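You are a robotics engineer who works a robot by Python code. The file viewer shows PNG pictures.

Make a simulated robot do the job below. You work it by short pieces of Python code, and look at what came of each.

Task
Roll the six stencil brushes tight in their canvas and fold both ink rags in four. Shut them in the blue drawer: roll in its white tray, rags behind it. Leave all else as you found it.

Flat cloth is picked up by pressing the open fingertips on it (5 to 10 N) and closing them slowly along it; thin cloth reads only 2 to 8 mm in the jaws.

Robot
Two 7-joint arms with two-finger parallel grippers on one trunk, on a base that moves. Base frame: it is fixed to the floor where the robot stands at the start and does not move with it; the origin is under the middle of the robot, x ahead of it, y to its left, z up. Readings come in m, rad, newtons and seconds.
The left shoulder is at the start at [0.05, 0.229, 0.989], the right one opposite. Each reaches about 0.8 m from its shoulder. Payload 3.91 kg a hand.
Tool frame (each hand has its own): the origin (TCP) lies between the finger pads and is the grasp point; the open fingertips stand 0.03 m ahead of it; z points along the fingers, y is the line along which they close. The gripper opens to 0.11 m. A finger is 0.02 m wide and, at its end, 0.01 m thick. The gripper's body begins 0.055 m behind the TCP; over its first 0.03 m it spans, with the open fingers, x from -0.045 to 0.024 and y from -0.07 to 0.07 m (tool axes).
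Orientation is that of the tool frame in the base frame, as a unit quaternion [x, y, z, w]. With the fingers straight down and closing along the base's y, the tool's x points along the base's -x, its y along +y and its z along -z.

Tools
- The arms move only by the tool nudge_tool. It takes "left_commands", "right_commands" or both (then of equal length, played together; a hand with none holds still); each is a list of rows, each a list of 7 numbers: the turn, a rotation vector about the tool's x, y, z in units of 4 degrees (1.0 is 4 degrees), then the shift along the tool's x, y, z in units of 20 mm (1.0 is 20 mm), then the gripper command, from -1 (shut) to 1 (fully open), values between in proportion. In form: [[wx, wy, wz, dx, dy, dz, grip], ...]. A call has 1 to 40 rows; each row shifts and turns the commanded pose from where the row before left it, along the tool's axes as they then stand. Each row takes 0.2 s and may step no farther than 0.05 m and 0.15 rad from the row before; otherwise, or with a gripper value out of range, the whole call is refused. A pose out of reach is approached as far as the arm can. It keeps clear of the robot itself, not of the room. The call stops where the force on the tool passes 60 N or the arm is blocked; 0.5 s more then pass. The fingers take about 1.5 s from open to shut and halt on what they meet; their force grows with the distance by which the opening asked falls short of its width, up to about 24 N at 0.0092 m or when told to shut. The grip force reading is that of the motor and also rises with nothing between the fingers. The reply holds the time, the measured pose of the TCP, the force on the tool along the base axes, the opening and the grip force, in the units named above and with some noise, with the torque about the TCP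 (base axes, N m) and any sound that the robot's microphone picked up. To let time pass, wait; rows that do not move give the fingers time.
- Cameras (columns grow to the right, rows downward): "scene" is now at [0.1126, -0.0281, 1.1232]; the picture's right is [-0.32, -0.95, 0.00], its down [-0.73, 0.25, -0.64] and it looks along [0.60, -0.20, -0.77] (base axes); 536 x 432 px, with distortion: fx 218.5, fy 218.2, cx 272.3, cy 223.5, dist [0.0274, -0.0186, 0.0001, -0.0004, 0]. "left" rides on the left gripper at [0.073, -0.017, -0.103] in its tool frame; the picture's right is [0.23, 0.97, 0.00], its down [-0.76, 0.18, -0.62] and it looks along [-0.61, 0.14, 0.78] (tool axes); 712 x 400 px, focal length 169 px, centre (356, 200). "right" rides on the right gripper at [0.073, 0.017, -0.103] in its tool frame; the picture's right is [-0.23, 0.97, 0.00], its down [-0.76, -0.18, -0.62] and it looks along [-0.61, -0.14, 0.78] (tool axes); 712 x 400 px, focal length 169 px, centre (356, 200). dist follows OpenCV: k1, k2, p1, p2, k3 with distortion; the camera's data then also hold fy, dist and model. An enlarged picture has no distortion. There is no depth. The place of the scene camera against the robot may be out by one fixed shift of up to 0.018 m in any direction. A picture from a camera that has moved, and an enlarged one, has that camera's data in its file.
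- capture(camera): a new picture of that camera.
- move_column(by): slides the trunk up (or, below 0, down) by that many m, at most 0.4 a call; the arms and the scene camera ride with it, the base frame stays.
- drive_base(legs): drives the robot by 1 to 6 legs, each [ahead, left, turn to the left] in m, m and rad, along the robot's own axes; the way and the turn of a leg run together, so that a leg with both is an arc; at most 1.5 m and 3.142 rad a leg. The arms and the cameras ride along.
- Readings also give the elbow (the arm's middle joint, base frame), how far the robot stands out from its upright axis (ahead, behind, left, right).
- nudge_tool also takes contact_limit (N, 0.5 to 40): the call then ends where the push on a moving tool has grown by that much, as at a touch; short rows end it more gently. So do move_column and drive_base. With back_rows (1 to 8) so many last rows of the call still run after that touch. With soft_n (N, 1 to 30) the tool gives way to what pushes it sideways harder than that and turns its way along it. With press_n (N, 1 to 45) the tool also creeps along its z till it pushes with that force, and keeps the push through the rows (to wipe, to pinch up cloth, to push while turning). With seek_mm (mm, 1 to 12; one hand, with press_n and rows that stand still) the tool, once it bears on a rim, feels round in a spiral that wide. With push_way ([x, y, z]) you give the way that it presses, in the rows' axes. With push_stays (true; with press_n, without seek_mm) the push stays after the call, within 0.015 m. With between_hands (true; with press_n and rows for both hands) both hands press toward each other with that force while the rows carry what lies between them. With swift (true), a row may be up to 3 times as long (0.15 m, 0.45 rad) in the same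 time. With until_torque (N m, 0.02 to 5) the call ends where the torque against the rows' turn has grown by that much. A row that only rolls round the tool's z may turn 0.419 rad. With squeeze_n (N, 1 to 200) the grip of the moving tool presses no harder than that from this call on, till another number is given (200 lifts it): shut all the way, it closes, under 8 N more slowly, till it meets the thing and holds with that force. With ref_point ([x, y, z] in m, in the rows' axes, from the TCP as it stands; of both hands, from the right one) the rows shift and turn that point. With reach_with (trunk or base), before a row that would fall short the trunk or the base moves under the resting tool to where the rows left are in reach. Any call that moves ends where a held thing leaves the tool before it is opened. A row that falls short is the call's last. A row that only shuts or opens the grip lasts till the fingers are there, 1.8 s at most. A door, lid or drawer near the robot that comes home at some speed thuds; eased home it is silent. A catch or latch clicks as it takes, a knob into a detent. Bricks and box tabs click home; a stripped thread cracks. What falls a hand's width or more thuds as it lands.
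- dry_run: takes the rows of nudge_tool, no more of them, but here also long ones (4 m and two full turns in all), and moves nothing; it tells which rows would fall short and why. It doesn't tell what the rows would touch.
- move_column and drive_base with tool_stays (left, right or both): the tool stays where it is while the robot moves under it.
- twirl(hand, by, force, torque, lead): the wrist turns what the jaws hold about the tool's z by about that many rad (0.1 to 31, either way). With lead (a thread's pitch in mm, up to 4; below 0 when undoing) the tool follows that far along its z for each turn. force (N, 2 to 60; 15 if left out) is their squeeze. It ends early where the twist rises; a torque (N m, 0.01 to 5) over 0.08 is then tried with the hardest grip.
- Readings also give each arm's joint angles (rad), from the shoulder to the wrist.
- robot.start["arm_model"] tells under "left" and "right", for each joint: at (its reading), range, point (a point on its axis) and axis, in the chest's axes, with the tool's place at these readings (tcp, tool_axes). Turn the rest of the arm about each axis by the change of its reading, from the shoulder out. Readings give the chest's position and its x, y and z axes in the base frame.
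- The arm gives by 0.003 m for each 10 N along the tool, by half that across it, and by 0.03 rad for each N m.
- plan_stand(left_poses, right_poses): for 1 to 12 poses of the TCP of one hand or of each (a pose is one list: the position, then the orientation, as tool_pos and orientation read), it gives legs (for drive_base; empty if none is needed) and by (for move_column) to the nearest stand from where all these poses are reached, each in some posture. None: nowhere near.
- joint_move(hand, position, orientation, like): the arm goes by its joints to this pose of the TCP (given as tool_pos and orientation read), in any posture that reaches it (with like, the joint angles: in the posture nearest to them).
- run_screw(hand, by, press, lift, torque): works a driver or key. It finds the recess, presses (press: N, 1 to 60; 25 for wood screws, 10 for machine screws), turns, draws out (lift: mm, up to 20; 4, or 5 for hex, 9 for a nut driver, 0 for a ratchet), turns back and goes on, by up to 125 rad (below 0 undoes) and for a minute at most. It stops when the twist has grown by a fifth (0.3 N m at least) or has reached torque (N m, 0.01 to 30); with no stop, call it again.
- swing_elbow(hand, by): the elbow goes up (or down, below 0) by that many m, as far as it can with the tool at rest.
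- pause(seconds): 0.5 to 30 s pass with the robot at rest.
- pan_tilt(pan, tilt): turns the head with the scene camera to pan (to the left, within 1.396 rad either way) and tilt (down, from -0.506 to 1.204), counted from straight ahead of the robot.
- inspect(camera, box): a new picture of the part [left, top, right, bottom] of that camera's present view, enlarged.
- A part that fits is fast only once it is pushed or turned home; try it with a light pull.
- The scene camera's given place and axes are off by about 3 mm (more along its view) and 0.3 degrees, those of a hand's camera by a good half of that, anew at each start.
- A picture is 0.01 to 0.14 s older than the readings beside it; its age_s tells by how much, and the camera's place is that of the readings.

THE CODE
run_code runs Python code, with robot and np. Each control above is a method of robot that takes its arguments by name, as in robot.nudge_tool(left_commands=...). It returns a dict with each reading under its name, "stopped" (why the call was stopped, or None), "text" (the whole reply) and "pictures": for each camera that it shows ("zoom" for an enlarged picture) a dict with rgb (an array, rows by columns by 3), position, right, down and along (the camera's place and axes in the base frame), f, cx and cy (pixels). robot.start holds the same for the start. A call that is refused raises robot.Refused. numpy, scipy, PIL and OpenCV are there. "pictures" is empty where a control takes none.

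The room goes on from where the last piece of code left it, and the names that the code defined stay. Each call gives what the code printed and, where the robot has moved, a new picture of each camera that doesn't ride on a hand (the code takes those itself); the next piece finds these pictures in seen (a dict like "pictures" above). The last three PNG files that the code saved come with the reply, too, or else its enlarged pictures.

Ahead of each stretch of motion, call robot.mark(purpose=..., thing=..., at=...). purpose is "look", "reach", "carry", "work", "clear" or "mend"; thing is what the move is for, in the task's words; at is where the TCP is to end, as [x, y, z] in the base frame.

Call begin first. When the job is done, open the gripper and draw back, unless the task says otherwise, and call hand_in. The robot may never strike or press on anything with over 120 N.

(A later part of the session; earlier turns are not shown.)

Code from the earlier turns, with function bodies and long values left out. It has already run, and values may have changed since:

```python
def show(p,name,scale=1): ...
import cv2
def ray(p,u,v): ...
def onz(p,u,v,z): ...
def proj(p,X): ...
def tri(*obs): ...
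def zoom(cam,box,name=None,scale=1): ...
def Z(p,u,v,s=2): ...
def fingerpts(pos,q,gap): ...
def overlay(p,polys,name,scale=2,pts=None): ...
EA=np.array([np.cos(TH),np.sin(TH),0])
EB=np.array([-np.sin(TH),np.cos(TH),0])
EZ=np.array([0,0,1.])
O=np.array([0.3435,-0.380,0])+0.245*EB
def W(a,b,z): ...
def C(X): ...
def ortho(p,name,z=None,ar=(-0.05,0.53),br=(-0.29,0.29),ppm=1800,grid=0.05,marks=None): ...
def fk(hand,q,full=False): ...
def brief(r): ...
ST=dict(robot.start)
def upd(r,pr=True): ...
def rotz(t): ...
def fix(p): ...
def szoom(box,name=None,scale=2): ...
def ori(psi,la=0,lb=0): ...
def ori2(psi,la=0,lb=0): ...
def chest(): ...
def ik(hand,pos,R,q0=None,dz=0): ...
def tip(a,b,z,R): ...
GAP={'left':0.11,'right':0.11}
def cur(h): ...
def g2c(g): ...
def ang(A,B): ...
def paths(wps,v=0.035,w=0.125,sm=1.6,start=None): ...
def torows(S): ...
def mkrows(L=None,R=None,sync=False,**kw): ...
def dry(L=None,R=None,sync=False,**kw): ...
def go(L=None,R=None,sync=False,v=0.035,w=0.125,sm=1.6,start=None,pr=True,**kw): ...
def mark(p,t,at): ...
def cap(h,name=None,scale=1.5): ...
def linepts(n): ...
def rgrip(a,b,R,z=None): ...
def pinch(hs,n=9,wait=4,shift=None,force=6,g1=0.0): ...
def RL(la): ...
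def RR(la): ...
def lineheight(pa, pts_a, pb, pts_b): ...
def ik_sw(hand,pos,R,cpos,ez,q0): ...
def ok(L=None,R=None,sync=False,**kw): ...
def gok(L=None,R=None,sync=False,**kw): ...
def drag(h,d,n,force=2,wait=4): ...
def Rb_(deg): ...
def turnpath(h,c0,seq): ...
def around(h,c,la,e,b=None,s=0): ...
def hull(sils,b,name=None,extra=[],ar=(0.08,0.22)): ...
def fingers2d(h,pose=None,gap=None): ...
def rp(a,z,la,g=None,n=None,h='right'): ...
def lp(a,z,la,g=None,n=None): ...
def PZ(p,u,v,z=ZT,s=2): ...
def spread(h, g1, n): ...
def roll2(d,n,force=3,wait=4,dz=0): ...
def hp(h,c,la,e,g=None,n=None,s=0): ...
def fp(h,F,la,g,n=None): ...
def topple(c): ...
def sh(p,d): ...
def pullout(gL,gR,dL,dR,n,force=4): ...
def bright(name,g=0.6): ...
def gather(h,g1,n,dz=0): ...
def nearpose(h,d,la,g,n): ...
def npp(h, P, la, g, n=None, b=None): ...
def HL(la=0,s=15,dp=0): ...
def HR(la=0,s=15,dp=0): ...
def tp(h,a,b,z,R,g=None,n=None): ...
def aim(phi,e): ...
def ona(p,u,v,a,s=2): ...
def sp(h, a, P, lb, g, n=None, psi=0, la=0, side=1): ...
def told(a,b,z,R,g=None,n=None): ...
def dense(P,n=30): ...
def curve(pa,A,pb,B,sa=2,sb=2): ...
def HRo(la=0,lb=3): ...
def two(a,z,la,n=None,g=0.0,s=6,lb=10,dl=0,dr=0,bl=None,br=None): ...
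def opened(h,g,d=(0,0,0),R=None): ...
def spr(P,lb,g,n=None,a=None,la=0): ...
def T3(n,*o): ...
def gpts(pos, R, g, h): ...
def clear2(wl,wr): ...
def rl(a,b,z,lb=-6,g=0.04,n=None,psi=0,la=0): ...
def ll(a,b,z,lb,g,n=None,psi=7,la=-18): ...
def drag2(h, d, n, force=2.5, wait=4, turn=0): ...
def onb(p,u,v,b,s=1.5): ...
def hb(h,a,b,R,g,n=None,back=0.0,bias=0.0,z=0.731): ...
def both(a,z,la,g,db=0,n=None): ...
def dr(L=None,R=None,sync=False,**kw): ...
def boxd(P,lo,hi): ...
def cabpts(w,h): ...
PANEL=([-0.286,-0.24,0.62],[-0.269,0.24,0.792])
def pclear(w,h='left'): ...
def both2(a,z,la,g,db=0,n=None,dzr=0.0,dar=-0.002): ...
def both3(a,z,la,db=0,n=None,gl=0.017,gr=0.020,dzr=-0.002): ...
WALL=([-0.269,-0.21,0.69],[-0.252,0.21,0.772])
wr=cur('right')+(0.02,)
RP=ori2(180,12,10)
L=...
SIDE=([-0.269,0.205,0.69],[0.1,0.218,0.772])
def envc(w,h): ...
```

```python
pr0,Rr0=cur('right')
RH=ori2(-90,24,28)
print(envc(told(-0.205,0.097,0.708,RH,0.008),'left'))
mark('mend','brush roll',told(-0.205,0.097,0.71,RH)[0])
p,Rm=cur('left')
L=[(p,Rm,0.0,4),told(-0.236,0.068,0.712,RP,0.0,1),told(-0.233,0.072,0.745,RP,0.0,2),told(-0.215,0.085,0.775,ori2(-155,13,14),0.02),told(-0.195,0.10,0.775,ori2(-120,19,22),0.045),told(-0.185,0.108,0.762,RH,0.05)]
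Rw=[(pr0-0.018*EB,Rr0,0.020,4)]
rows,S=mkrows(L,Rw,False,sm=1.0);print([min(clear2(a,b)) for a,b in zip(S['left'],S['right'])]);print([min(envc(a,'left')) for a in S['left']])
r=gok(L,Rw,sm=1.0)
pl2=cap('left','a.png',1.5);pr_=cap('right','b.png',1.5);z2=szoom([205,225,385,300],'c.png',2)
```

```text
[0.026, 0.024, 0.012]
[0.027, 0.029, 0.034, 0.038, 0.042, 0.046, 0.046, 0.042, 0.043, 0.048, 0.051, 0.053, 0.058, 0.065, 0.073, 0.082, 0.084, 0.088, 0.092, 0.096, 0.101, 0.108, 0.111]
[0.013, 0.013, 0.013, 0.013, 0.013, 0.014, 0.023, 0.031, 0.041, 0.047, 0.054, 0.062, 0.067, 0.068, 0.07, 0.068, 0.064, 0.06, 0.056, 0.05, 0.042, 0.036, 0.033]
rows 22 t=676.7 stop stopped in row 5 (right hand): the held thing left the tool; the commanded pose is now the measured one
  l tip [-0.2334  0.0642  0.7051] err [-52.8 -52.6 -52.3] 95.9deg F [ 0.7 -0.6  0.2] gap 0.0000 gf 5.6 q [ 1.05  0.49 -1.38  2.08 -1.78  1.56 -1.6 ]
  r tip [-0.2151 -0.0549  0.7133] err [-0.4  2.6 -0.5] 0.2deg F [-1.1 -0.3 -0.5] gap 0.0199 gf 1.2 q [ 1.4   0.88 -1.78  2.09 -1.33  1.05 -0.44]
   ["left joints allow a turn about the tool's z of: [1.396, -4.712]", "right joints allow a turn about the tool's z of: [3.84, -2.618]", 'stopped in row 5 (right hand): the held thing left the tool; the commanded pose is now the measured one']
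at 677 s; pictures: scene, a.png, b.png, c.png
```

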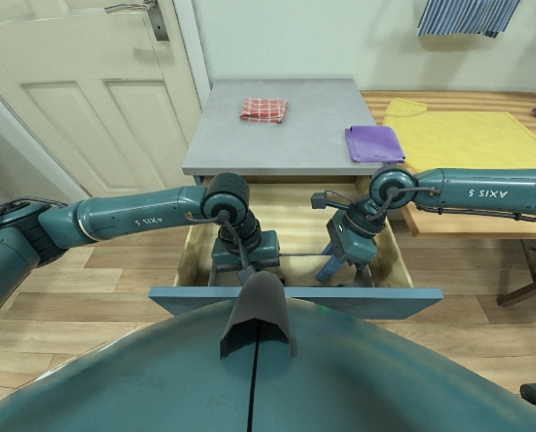

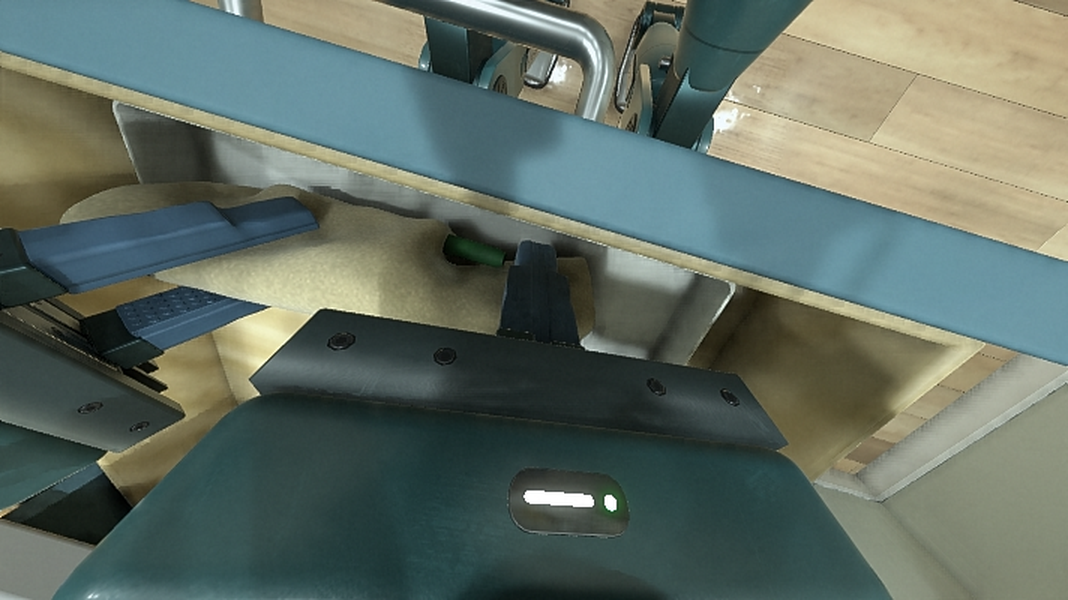

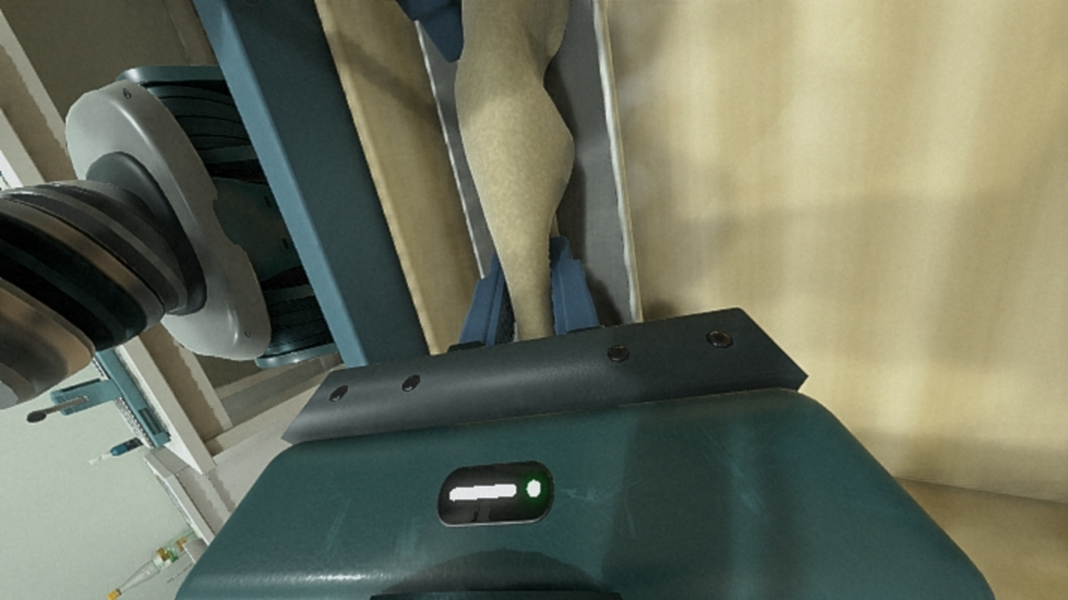

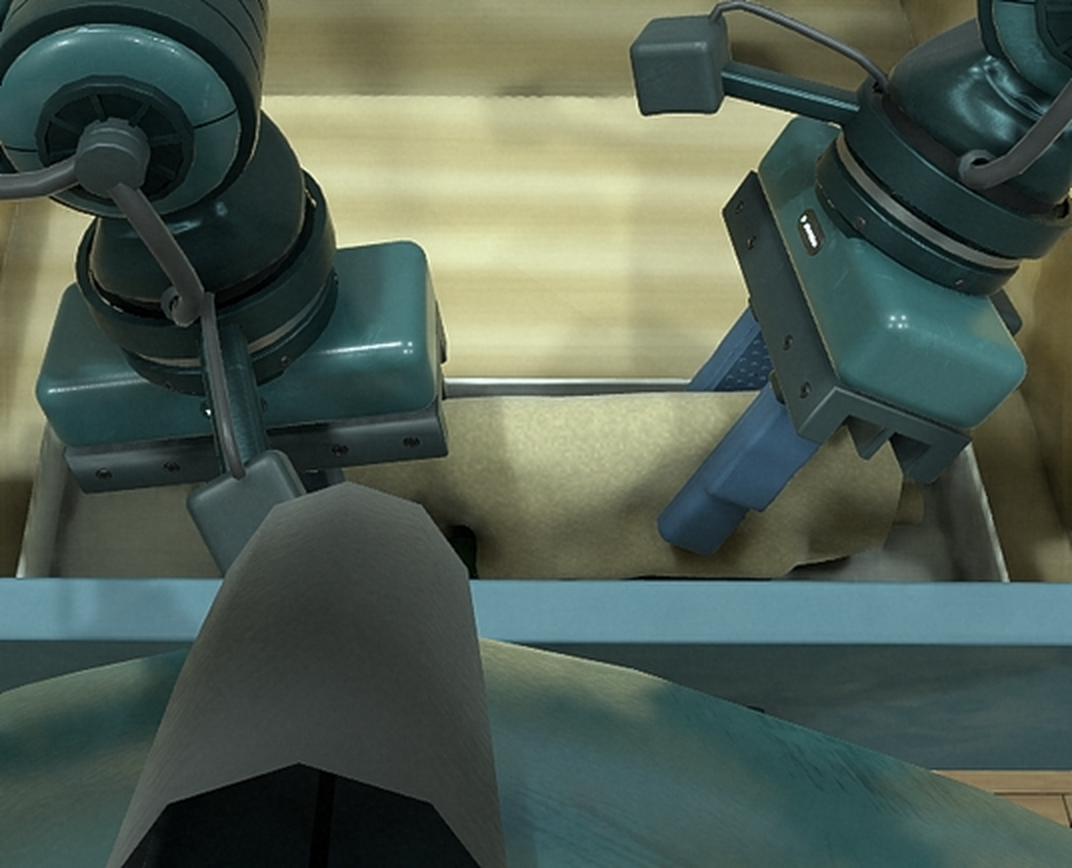

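```python
GAP['left']=0.0
r=gok(L[1:],sm=1.0)
pl2=cap('left','a.png',1.5);zl3=zoom('left',[290,90,430,230],'b.png',2);z2=szoom([205,225,385,300],'c.png',2)
```

```text
rows 18 t=680.6 stop None
  l tip [-0.1847  0.1073  0.7624] err [ 0.4 -0.6  0.3] 0.3deg F [ 0.4 -0.4  0.4] gap 0.0483 gf 0.0 q [ 1.    0.74 -1.13  1.94 -1.37  1.47 -0.36]
   ["left joints allow a turn about the tool's z of: [2.618, -3.491]"]
at 681 s; pictures: scene, a.png, b.png, c.png
```

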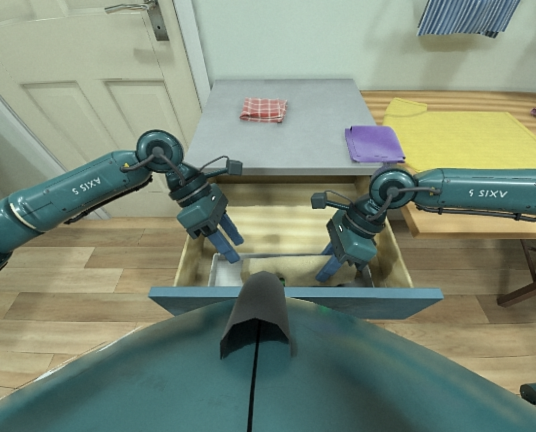

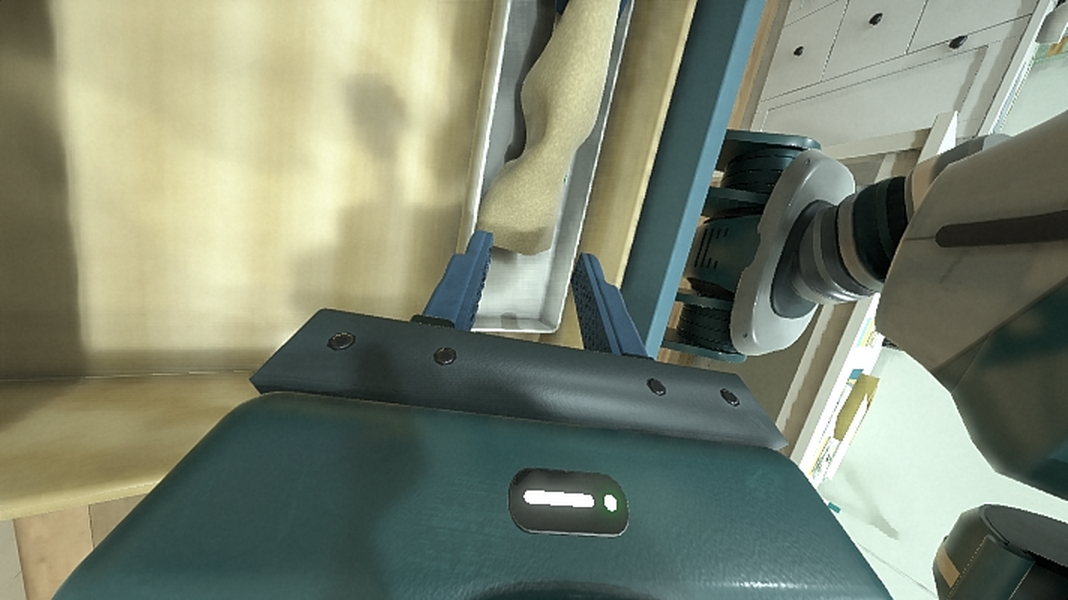

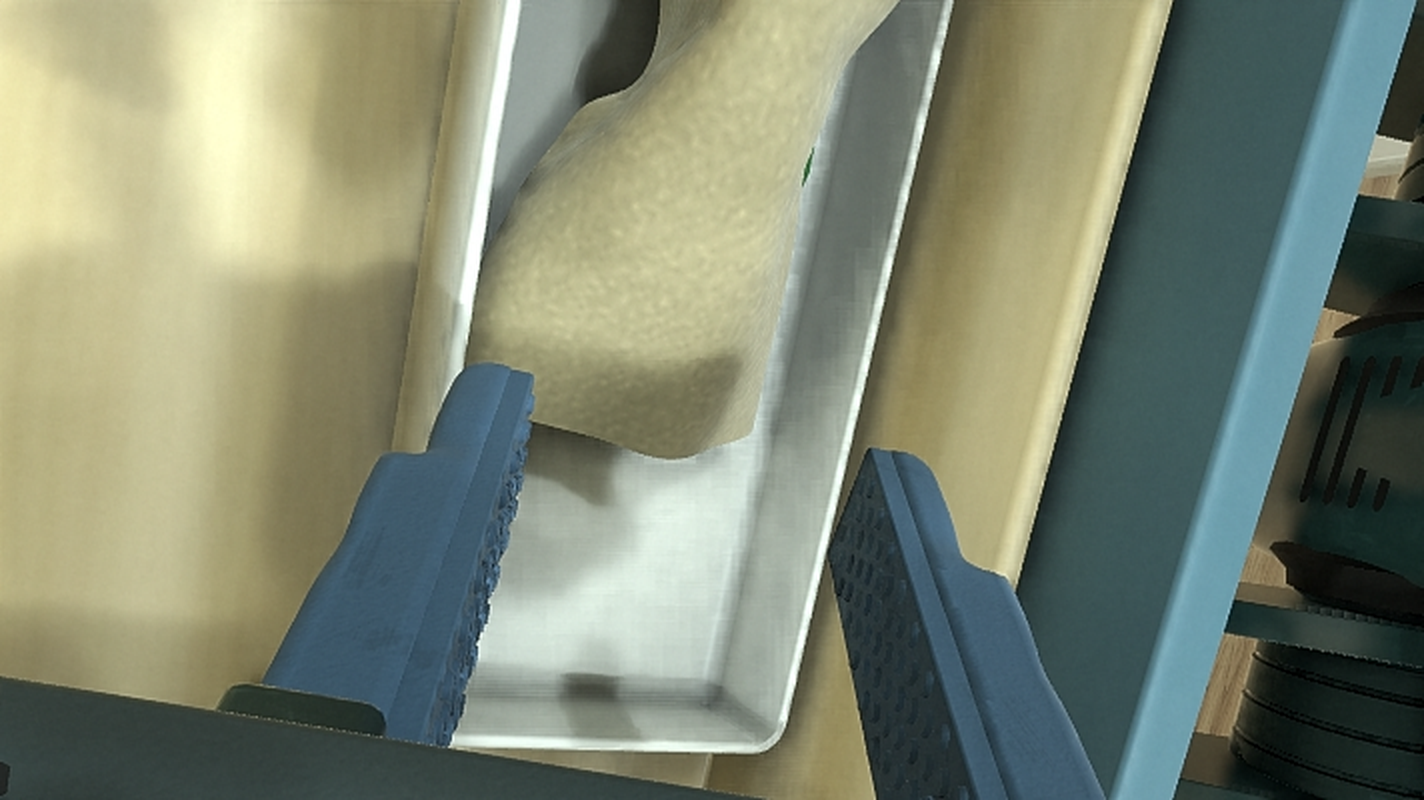

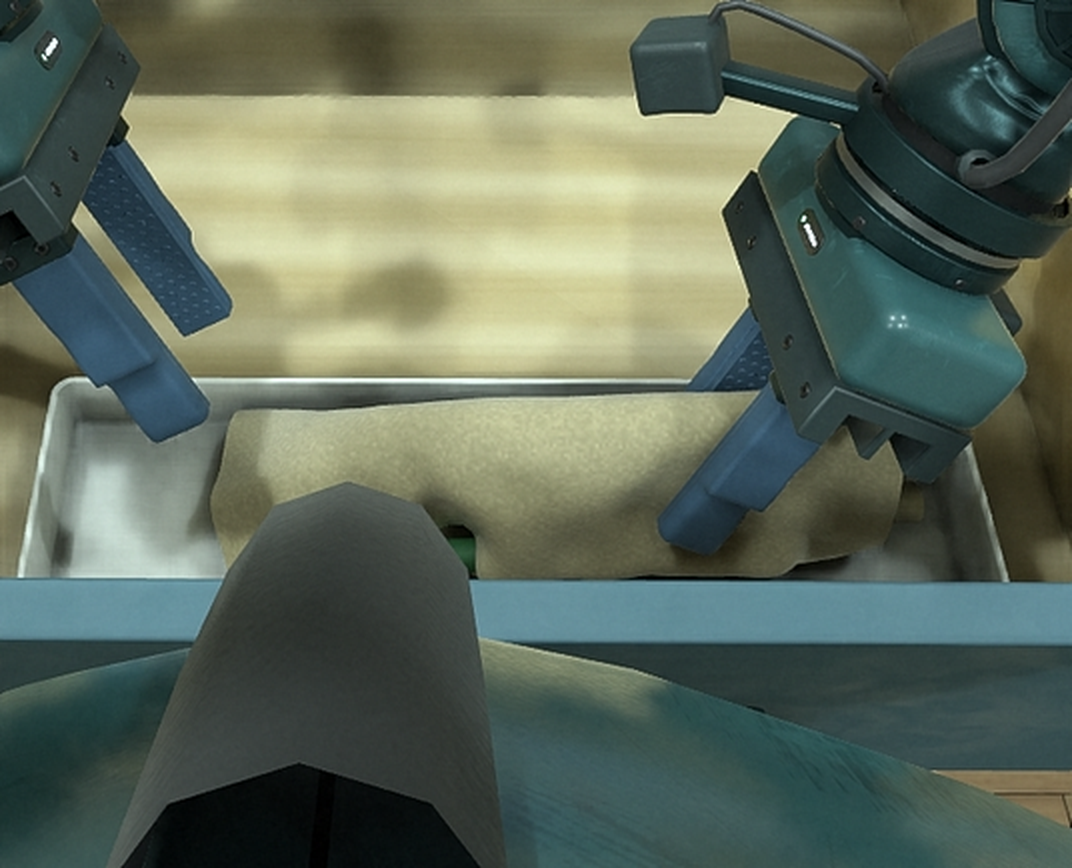

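```python
for z in (0.70,0.72,0.74):
    print(z,[PZ(zl3,u,v,z) for u,v in [(753,430),(680,458),(530,422),(470,330),(806,185)]])
    print('   scene',[PZ(z2,u,v,z) for u,v in [(235,411),(211,495),(226,565),(475,555),(900,480),(920,500)]])
pr_=cap('right','a.png',1.5);zr=zoom('right',[270,0,420,90],'b.png',2)
```

```text
0.7 [array([-0.2369,  0.0962,  0.7   ]), array([-0.2189,  0.106 ,  0.7   ]), array([-0.1821,  0.1049,  0.7   ]), array([-0.1667,  0.0898,  0.7   ]), array([-0.2376,  0.0406,  0.7   ])]
   scene [array([-0.1682,  0.0999,  0.7   ]), array([-0.2022,  0.1059,  0.7   ]), array([-0.2284,  0.0983,  0.7   ]), array([-0.2246,  0.0108,  0.7   ]), array([-0.1959, -0.1456,  0.7   ]), array([-0.2036, -0.1511,  0.7   ])]
0.72 [array([-0.2236,  0.0972,  0.72  ]), array([-0.2074,  0.106 ,  0.72  ]), array([-0.1744,  0.105 ,  0.72  ]), array([-0.1606,  0.0915,  0.72  ]), array([-0.2242,  0.0474,  0.72  ])]
   scene [array([-0.1786,  0.097 ,  0.72  ]), array([-0.2111,  0.1028,  0.72  ]), array([-0.2362,  0.0955,  0.72  ]), array([-0.2325,  0.0119,  0.72  ]), array([-0.2051, -0.1374,  0.72  ]), array([-0.2125, -0.1426,  0.72  ])]
0.74 [array([-0.2102,  0.0983,  0.74  ]), array([-0.1959,  0.106 ,  0.74  ]), array([-0.1667,  0.1052,  0.74  ]), array([-0.1545,  0.0932,  0.74  ]), array([-0.2107,  0.0542,  0.74  ])]
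   scene [array([-0.1891,  0.0941,  0.74  ]), array([-0.22  ,  0.0997,  0.74  ]), array([-0.2439,  0.0927,  0.74  ]), array([-0.2405,  0.0131,  0.74  ]), array([-0.2143, -0.1292,  0.74  ]), array([-0.2214, -0.1342,  0.74  ])]
at 681 s; pictures: a.png, b.png
```

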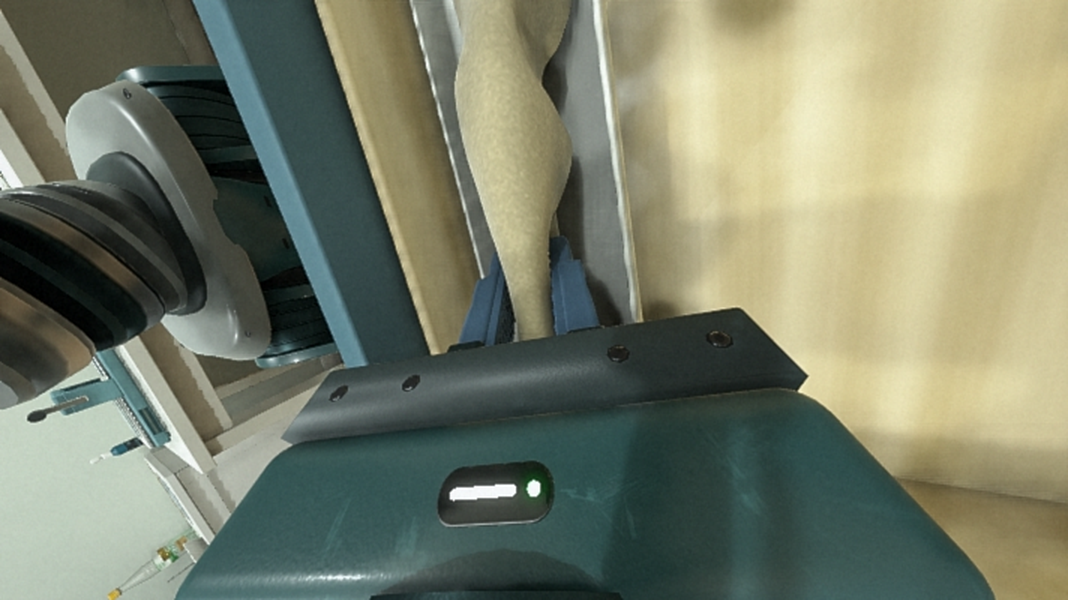

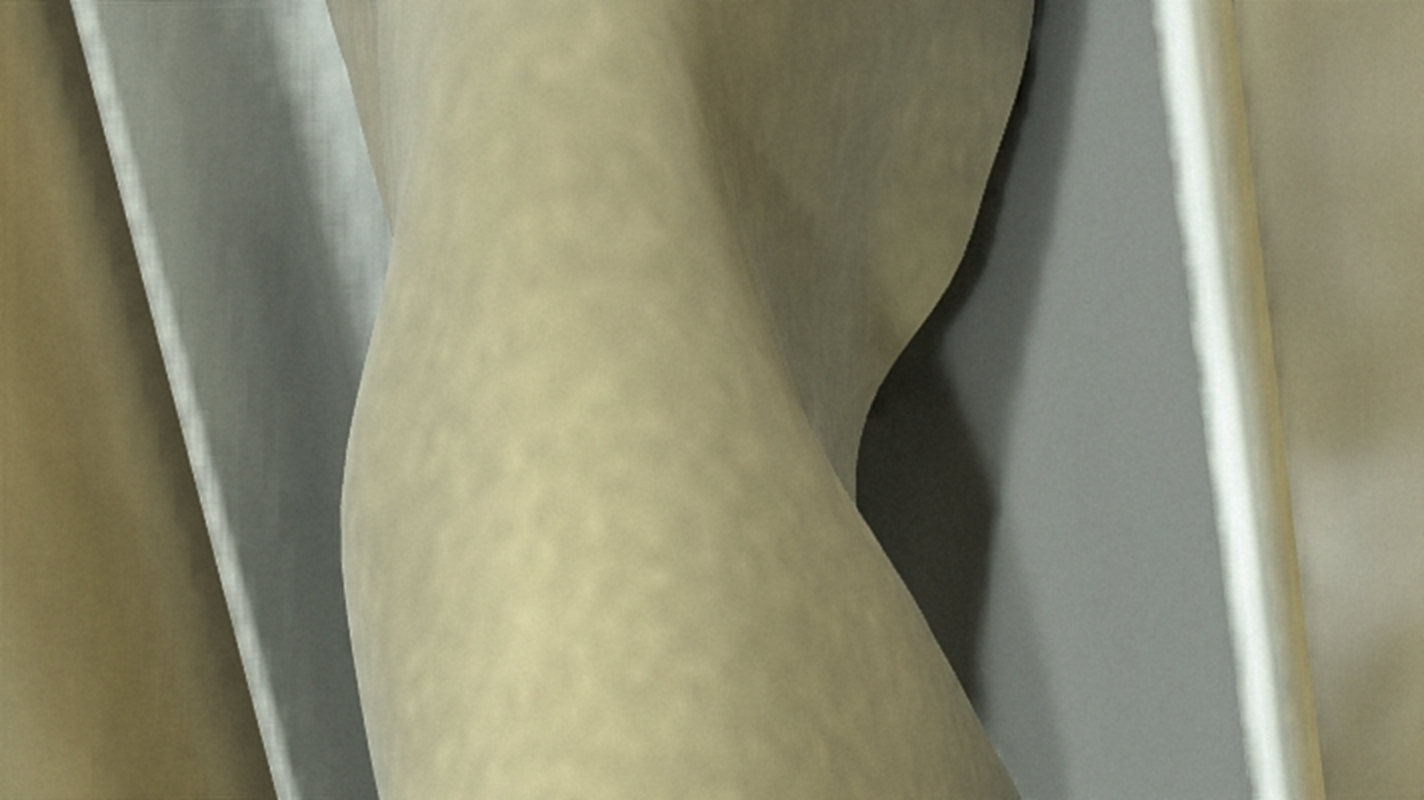

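```python
pr0,Rr0=cur('right')
RQ=ori2(180,12,-22)
L=[told(-0.195,0.10,0.755,RH,0.02,5),told(-0.211,0.088,0.735,RH,0.0,6)]
Rw=[(pr0+0.002*EA,Rr0,0.046,4),(pr0-0.02*Rr0[:,2]+0.004*EA,Rr0,0.056,3),(pr0-0.06*Rr0[:,2]+0.004*EA,Rr0,0.056,3),told(-0.197,-0.04,0.78,ori2(125,16,-24),0.03),told(-0.205,0.0,0.775,ori2(160,13,-22),0.0),told(-0.212,0.025,0.765,RQ,0.0)]
rows,S=mkrows(L,Rw,False,sm=1.0);print([min(clear2(a,b)) for a,b in zip(S['left'],S['right'])]);print([min(envc(a,'right')) for a in S['right']])
wl=told(-0.217,0.085,0.705,RH,0.0);print(envc(wl,'left'),clear2(wl,told(-0.234,0.063,0.702,RQ,0.0)))
print(dr(L,Rw,sm=1.0))
print(dr(L+[wl],Rw+[told(-0.234,0.06,0.73,RQ,0.0),told(-0.234,0.063,0.702,RQ,0.0)],sm=1.0))
```

```text
[0.11, 0.108, 0.106, 0.103, 0.101, 0.099, 0.096, 0.093, 0.092, 0.094, 0.099, 0.103, 0.095, 0.087, 0.079, 0.074, 0.074, 0.068, 0.056, 0.045, 0.035, 0.028, 0.024, 0.019, 0.011, 0.007]
[0.013, 0.013, 0.013, 0.014, 0.014, 0.016, 0.022, 0.028, 0.035, 0.046, 0.057, 0.066, 0.066, 0.066, 0.066, 0.066, 0.068, 0.068, 0.067, 0.065, 0.062, 0.06, 0.057, 0.054, 0.053, 0.053]
[0.014, 0.017, 0.021] (0.006, 0.006, 0.003)
(25, 'OK')
(27, 'OK')
at 681 s; pictures: scene
```

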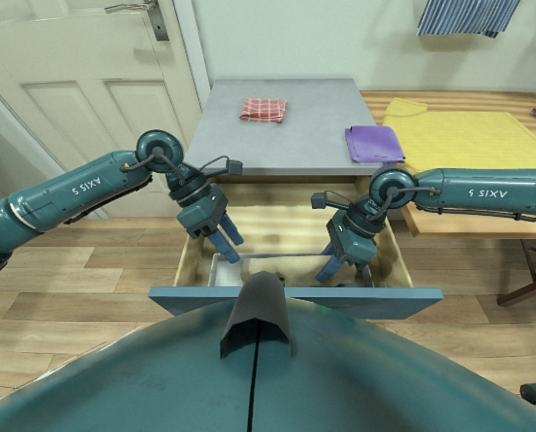

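```python
for la,lb in[(24,33),(28,33),(30,35),(28,37)]:
    wl=told(-0.216,0.087,0.705,ori2(-90,la,lb),0.0);print(la,lb,envc(wl,'left'),clear2(wl,told(-0.234,0.063,0.702,RQ,0.0)))
RH=ori2(-90,29,34)
L=[told(-0.195,0.10,0.755,ori2(-90,26,31),0.02,5),told(-0.208,0.091,0.735,RH,0.0,6)]
Rw[-2]=told(-0.203,-0.015,0.775,ori2(160,13,-22),0.0);Rw[-1]=told(-0.208,0.005,0.768,RQ,0.0)
mark('mend','green brush',told(-0.234,0.063,0.702,RQ)[0])
r=gok(L,Rw,sm=1.0)
pr_=cap('right','a.png',1.5);pl2=cap('left','b.png',1.5);z2=szoom([205,225,385,300],'c.png',2)
```

```text
24 33 [0.013, 0.012, 0.008] (0.008, 0.008, 0.006)
28 33 [0.019, 0.016, 0.006] (0.017, 0.017, 0.006)
30 35 [0.02, 0.016, 0.001] (0.02, 0.02, 0.006)
28 37 [0.016, 0.011, 0.0] (0.022, 0.022, 0.007)
rows 25 t=686.1 stop None
  l tip [-0.208   0.0913  0.7342] err [ 0.   0.2 -0.8] 0.3deg F [ 0.6 -0.3  0.4] gap 0.0000 gf 18.5 q [ 0.88  0.75 -1.14  1.96 -1.36  1.36 -0.38]
  r tip [-0.2082  0.0051  0.7678] err [-0.3  0.1 -0.2] 0.1deg F [-1.  -0.7  0.2] gap 0.0000 gf 19.2 q [ 1.45  0.7  -1.62  2.15 -1.46  1.16 -1.7 ]
   ["left joints allow a turn about the tool's z of: [2.618, -3.491]", "right joints allow a turn about the tool's z of: [4.712, -1.222]"]
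at 686 s; pictures: scene, a.png, b.png, c.png
```

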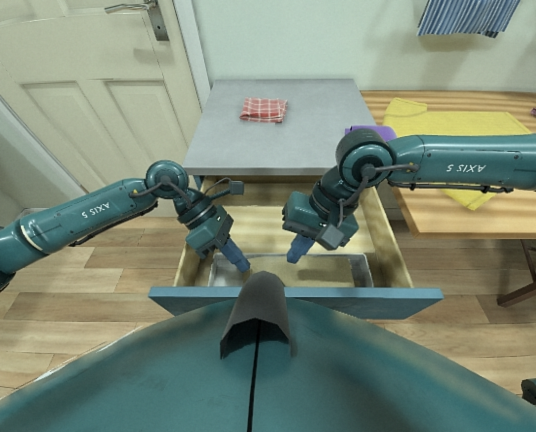

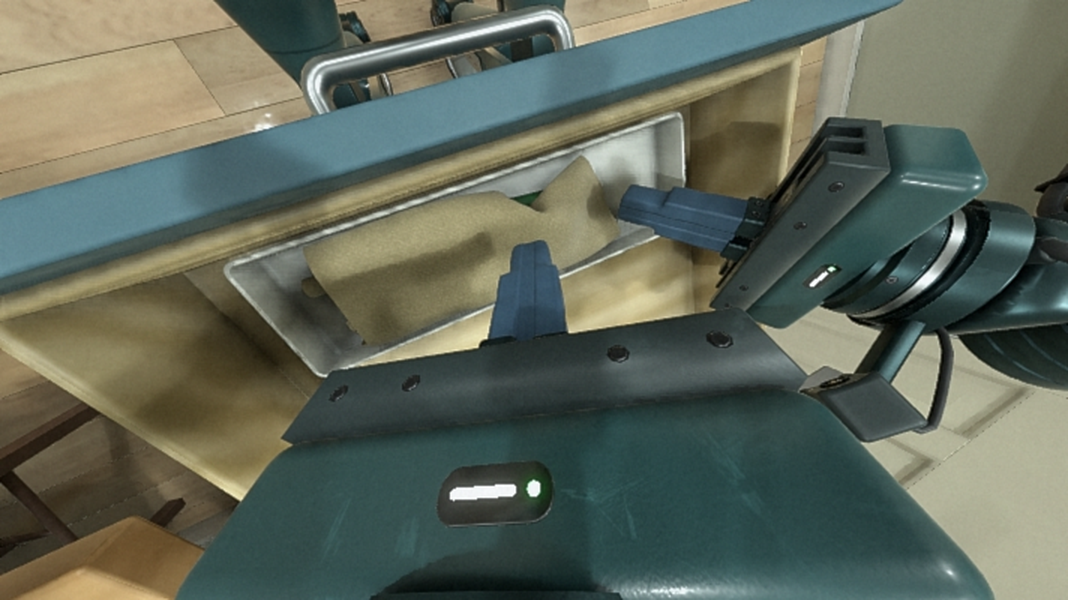

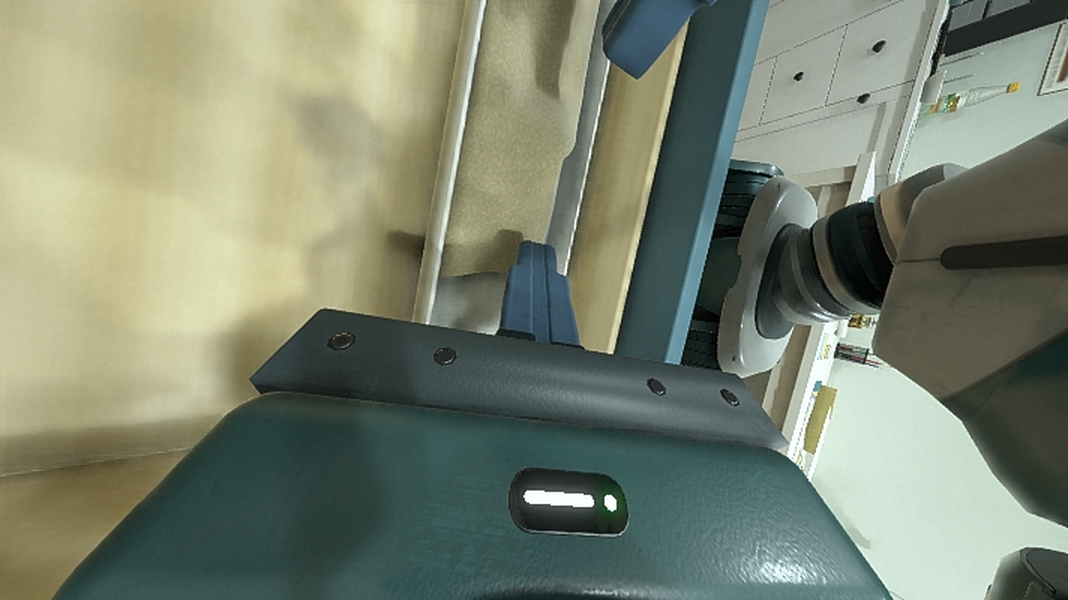

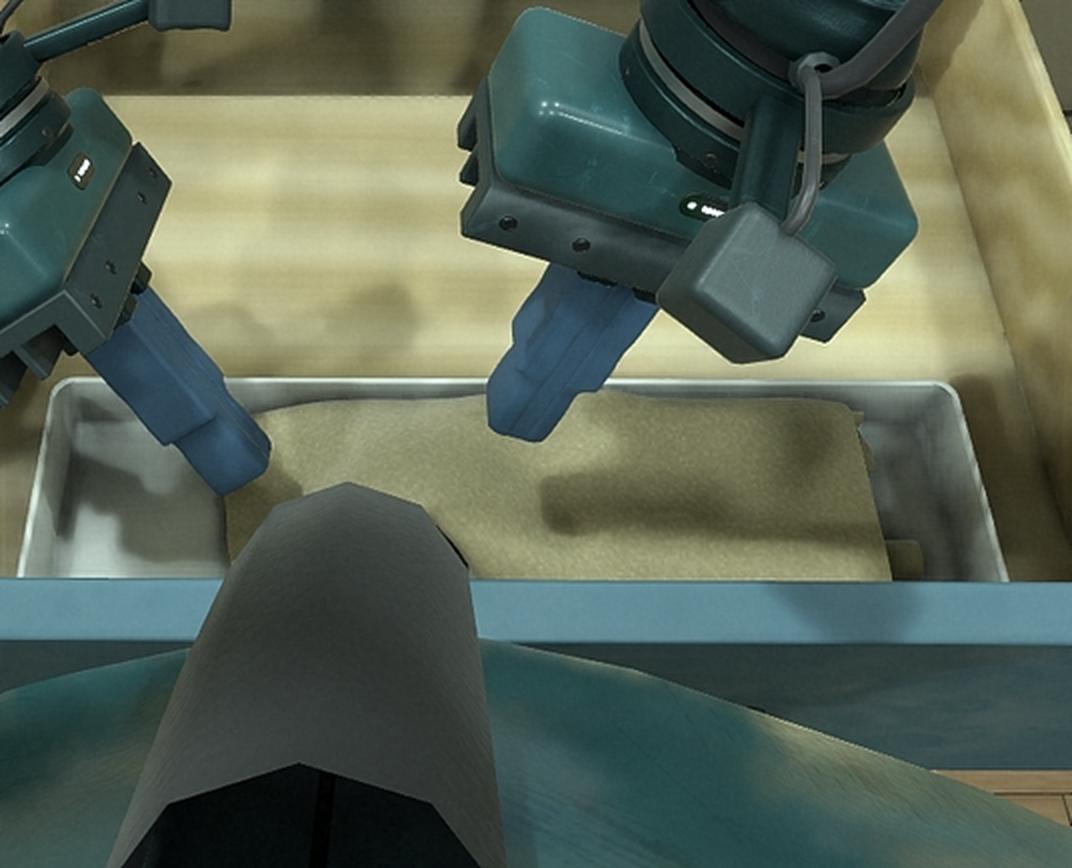

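```python
zr=zoom('right',[300,85,430,190],'a.png',2)
zr2=zoom('right',[170,130,330,250],'b.png',2)
ortho(pr_,'c.png',z=0.71,ar=(-0.28,-0.14),br=(-0.19,0.19),ppm=3300,grid=0.02)
print(C(pr_['position']))
```

```text
[-0.2523 -0.0286  0.91  ]
at 686 s; pictures: a.png, b.png, c.png
```

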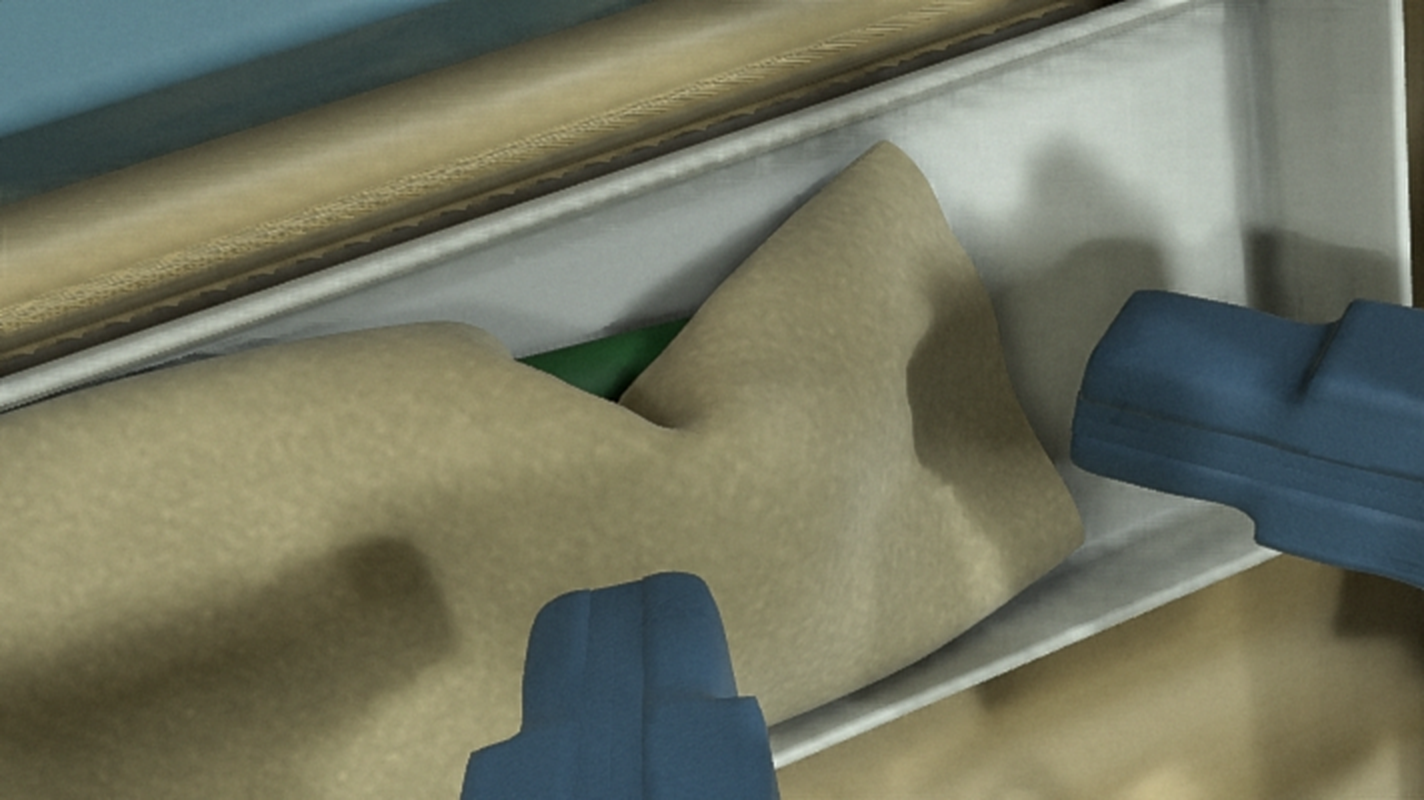

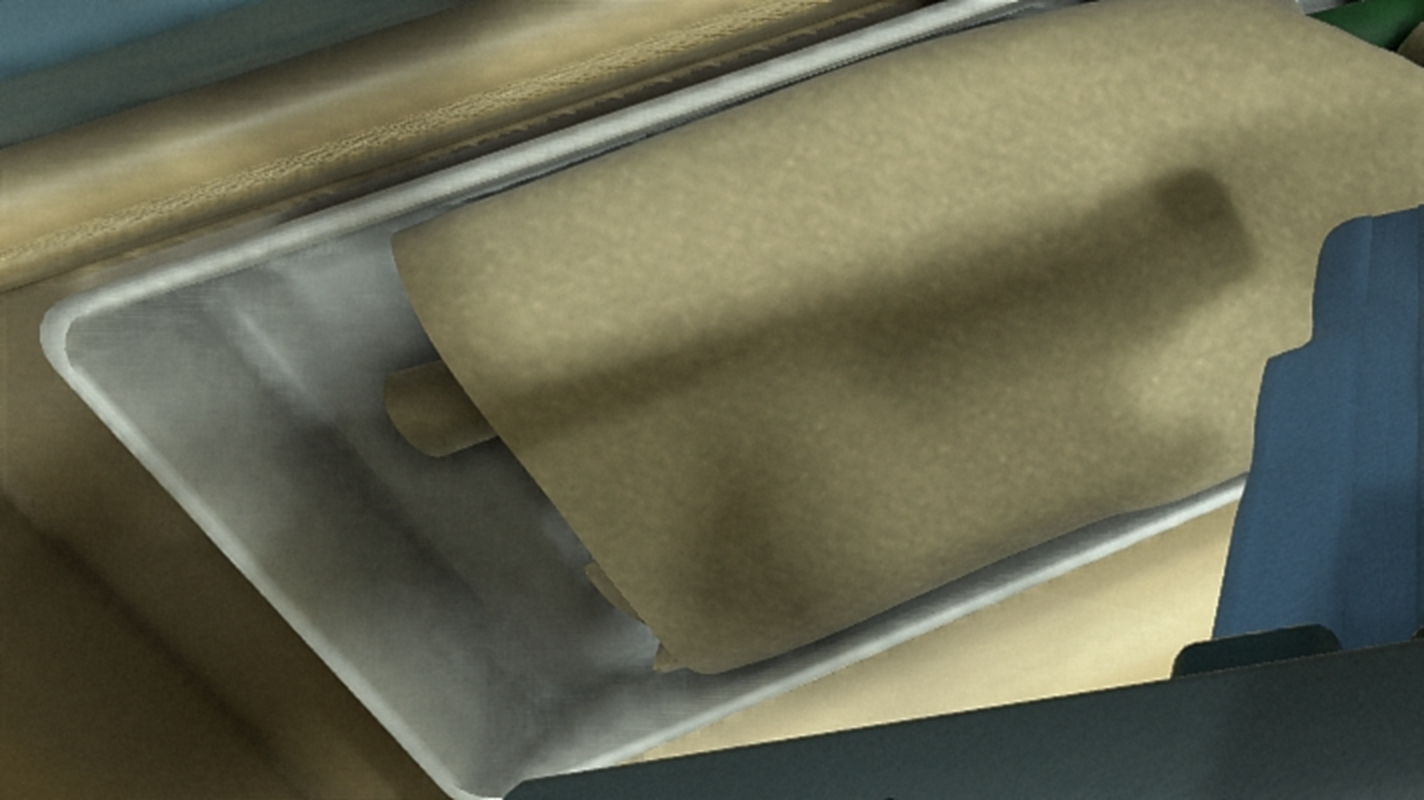

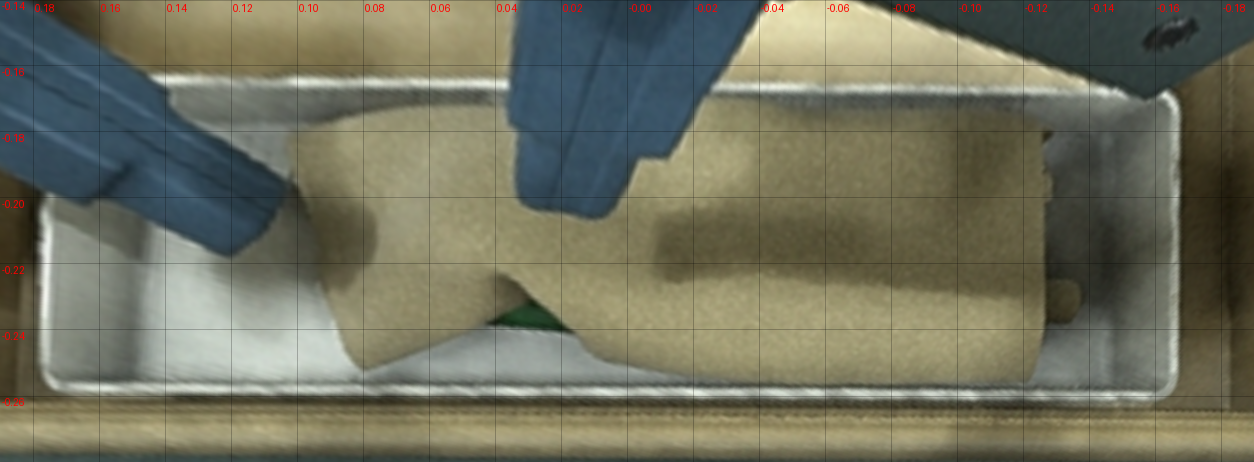

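```python
from scipy import ndimage as ndi
def samp(p,ar,br,z,ppm=4000):
    aa=ar[1]-np.arange(int((ar[1]-ar[0])*ppm))/ppm;bb=br[1]-np.arange(int((br[1]-br[0])*ppm))/ppm
    A,B=np.meshgrid(aa,bb,indexing='ij')
    X=O+A.reshape(-1,1)*EA+B.reshape(-1,1)*EB+z*EZ
    uv=proj(p,X).astype(np.float32).reshape(A.shape+(2,))
    g=p['rgb'].astype(np.float32).mean(2)
    return cv2.remap(g,uv[...,0],uv[...,1],cv2.INTER_CUBIC,borderValue=0),aa,bb
def hp(x,s1=1.5,s2=7): 
    x=np.log(np.maximum(x,5));return ndi.gaussian_filter(x,s1)-ndi.gaussian_filter(x,s2)
def sweep(p1,p2,ar,br,zs,dbs=(0,),win=14,ppm=4000):
    best=None
    for db in dbs:
        V=[]
        for z in zs:
            a,aa,bb=samp(p1,ar,br,z,ppm);b,_,_=samp(p2,ar,(br[0]+db,br[1]+db+1e-9),z,ppm);b=b[:,:a.shape[1]];a=a[:,:b.shape[1]]
            a=hp(a);b=hp(b);f=lambda x:ndi.gaussian_filter(x,win)
            V.append(f(a*b)/np.sqrt(f(a*a)*f(b*b)+1e-12))
        V=np.array(V);sc=np.percentile(V.max(0),70)
        if best is None or sc>best[0]: best=(sc,db,V,aa,bb)
    return best
def boxof(p,ar,br,z=0.715):
    X=np.array([W(a,b,z) for a in ar for b in br]);uv=proj(p,X);return [int(uv[:,0].min()),int(uv[:,1].min()),int(uv[:,0].max())+1,int(uv[:,1].max())+1]
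ar=(-0.255,-0.165);br=(-0.10,-0.02)
ps=robot.capture(camera='scene')['pictures']['scene'];ps=fix(ps)
zA=zoom('right',boxof(pr_,ar,br),'a.png');zB=szoom(boxof(ps,ar,br),'b.png',1)
zs=np.arange(0.695,0.75,0.001)
sc,db,V,aa,bb=sweep(zA,zB,ar,br,zs,dbs=np.arange(-0.009,0.003,0.0007))
print(sc,db)
H=zs[V.argmax(0)];M=V.max(0)
for i in range(10,len(aa),24): print('%.3f'%aa[i],' '.join('%.3f(%.1f)'%(H[i,j],M[i,j]) for j in range(30,H.shape[1],60)))
```

```text
0.6944515 -0.002700000000000006
-0.168 0.728(0.3) 0.707(0.8) 0.734(0.7) 0.703(0.6) 0.695(0.6)
-0.174 0.732(0.4) 0.733(0.8) 0.735(0.8) 0.734(0.6) 0.704(0.3)
-0.180 0.717(0.5) 0.736(0.6) 0.737(0.7) 0.739(0.7) 0.735(0.3)
-0.185 0.725(0.6) 0.737(0.5) 0.738(0.6) 0.739(0.6) 0.739(0.6)
-0.192 0.729(0.4) 0.739(0.3) 0.739(0.6) 0.741(0.7) 0.742(0.7)
-0.198 0.723(0.4) 0.726(0.1) 0.737(0.5) 0.743(0.6) 0.695(0.3)
-0.204 0.725(0.5) 0.728(0.4) 0.732(0.7) 0.733(0.4) 0.696(0.3)
-0.210 0.725(0.3) 0.726(0.5) 0.728(0.8) 0.729(0.6) 0.742(0.2)
-0.216 0.723(0.4) 0.725(0.8) 0.727(0.9) 0.727(0.6) 0.716(0.3)
-0.222 0.721(0.7) 0.724(0.7) 0.725(0.8) 0.725(0.7) 0.723(0.6)
-0.228 0.720(0.8) 0.721(0.7) 0.723(0.8) 0.723(0.7) 0.724(0.7)
-0.234 0.719(0.6) 0.718(0.5) 0.721(0.8) 0.722(0.6) 0.724(0.5)
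-0.239 0.708(0.2) 0.726(0.2) 0.721(0.3) 0.731(0.2) 0.725(0.2)
-0.245 0.709(0.5) 0.708(0.4) 0.708(0.2) 0.708(0.3) 0.709(0.4)
-0.252 0.709(0.8) 0.709(0.8) 0.709(0.7) 0.709(0.7) 0.709(0.8)
at 686 s; pictures: a.png, b.png
```

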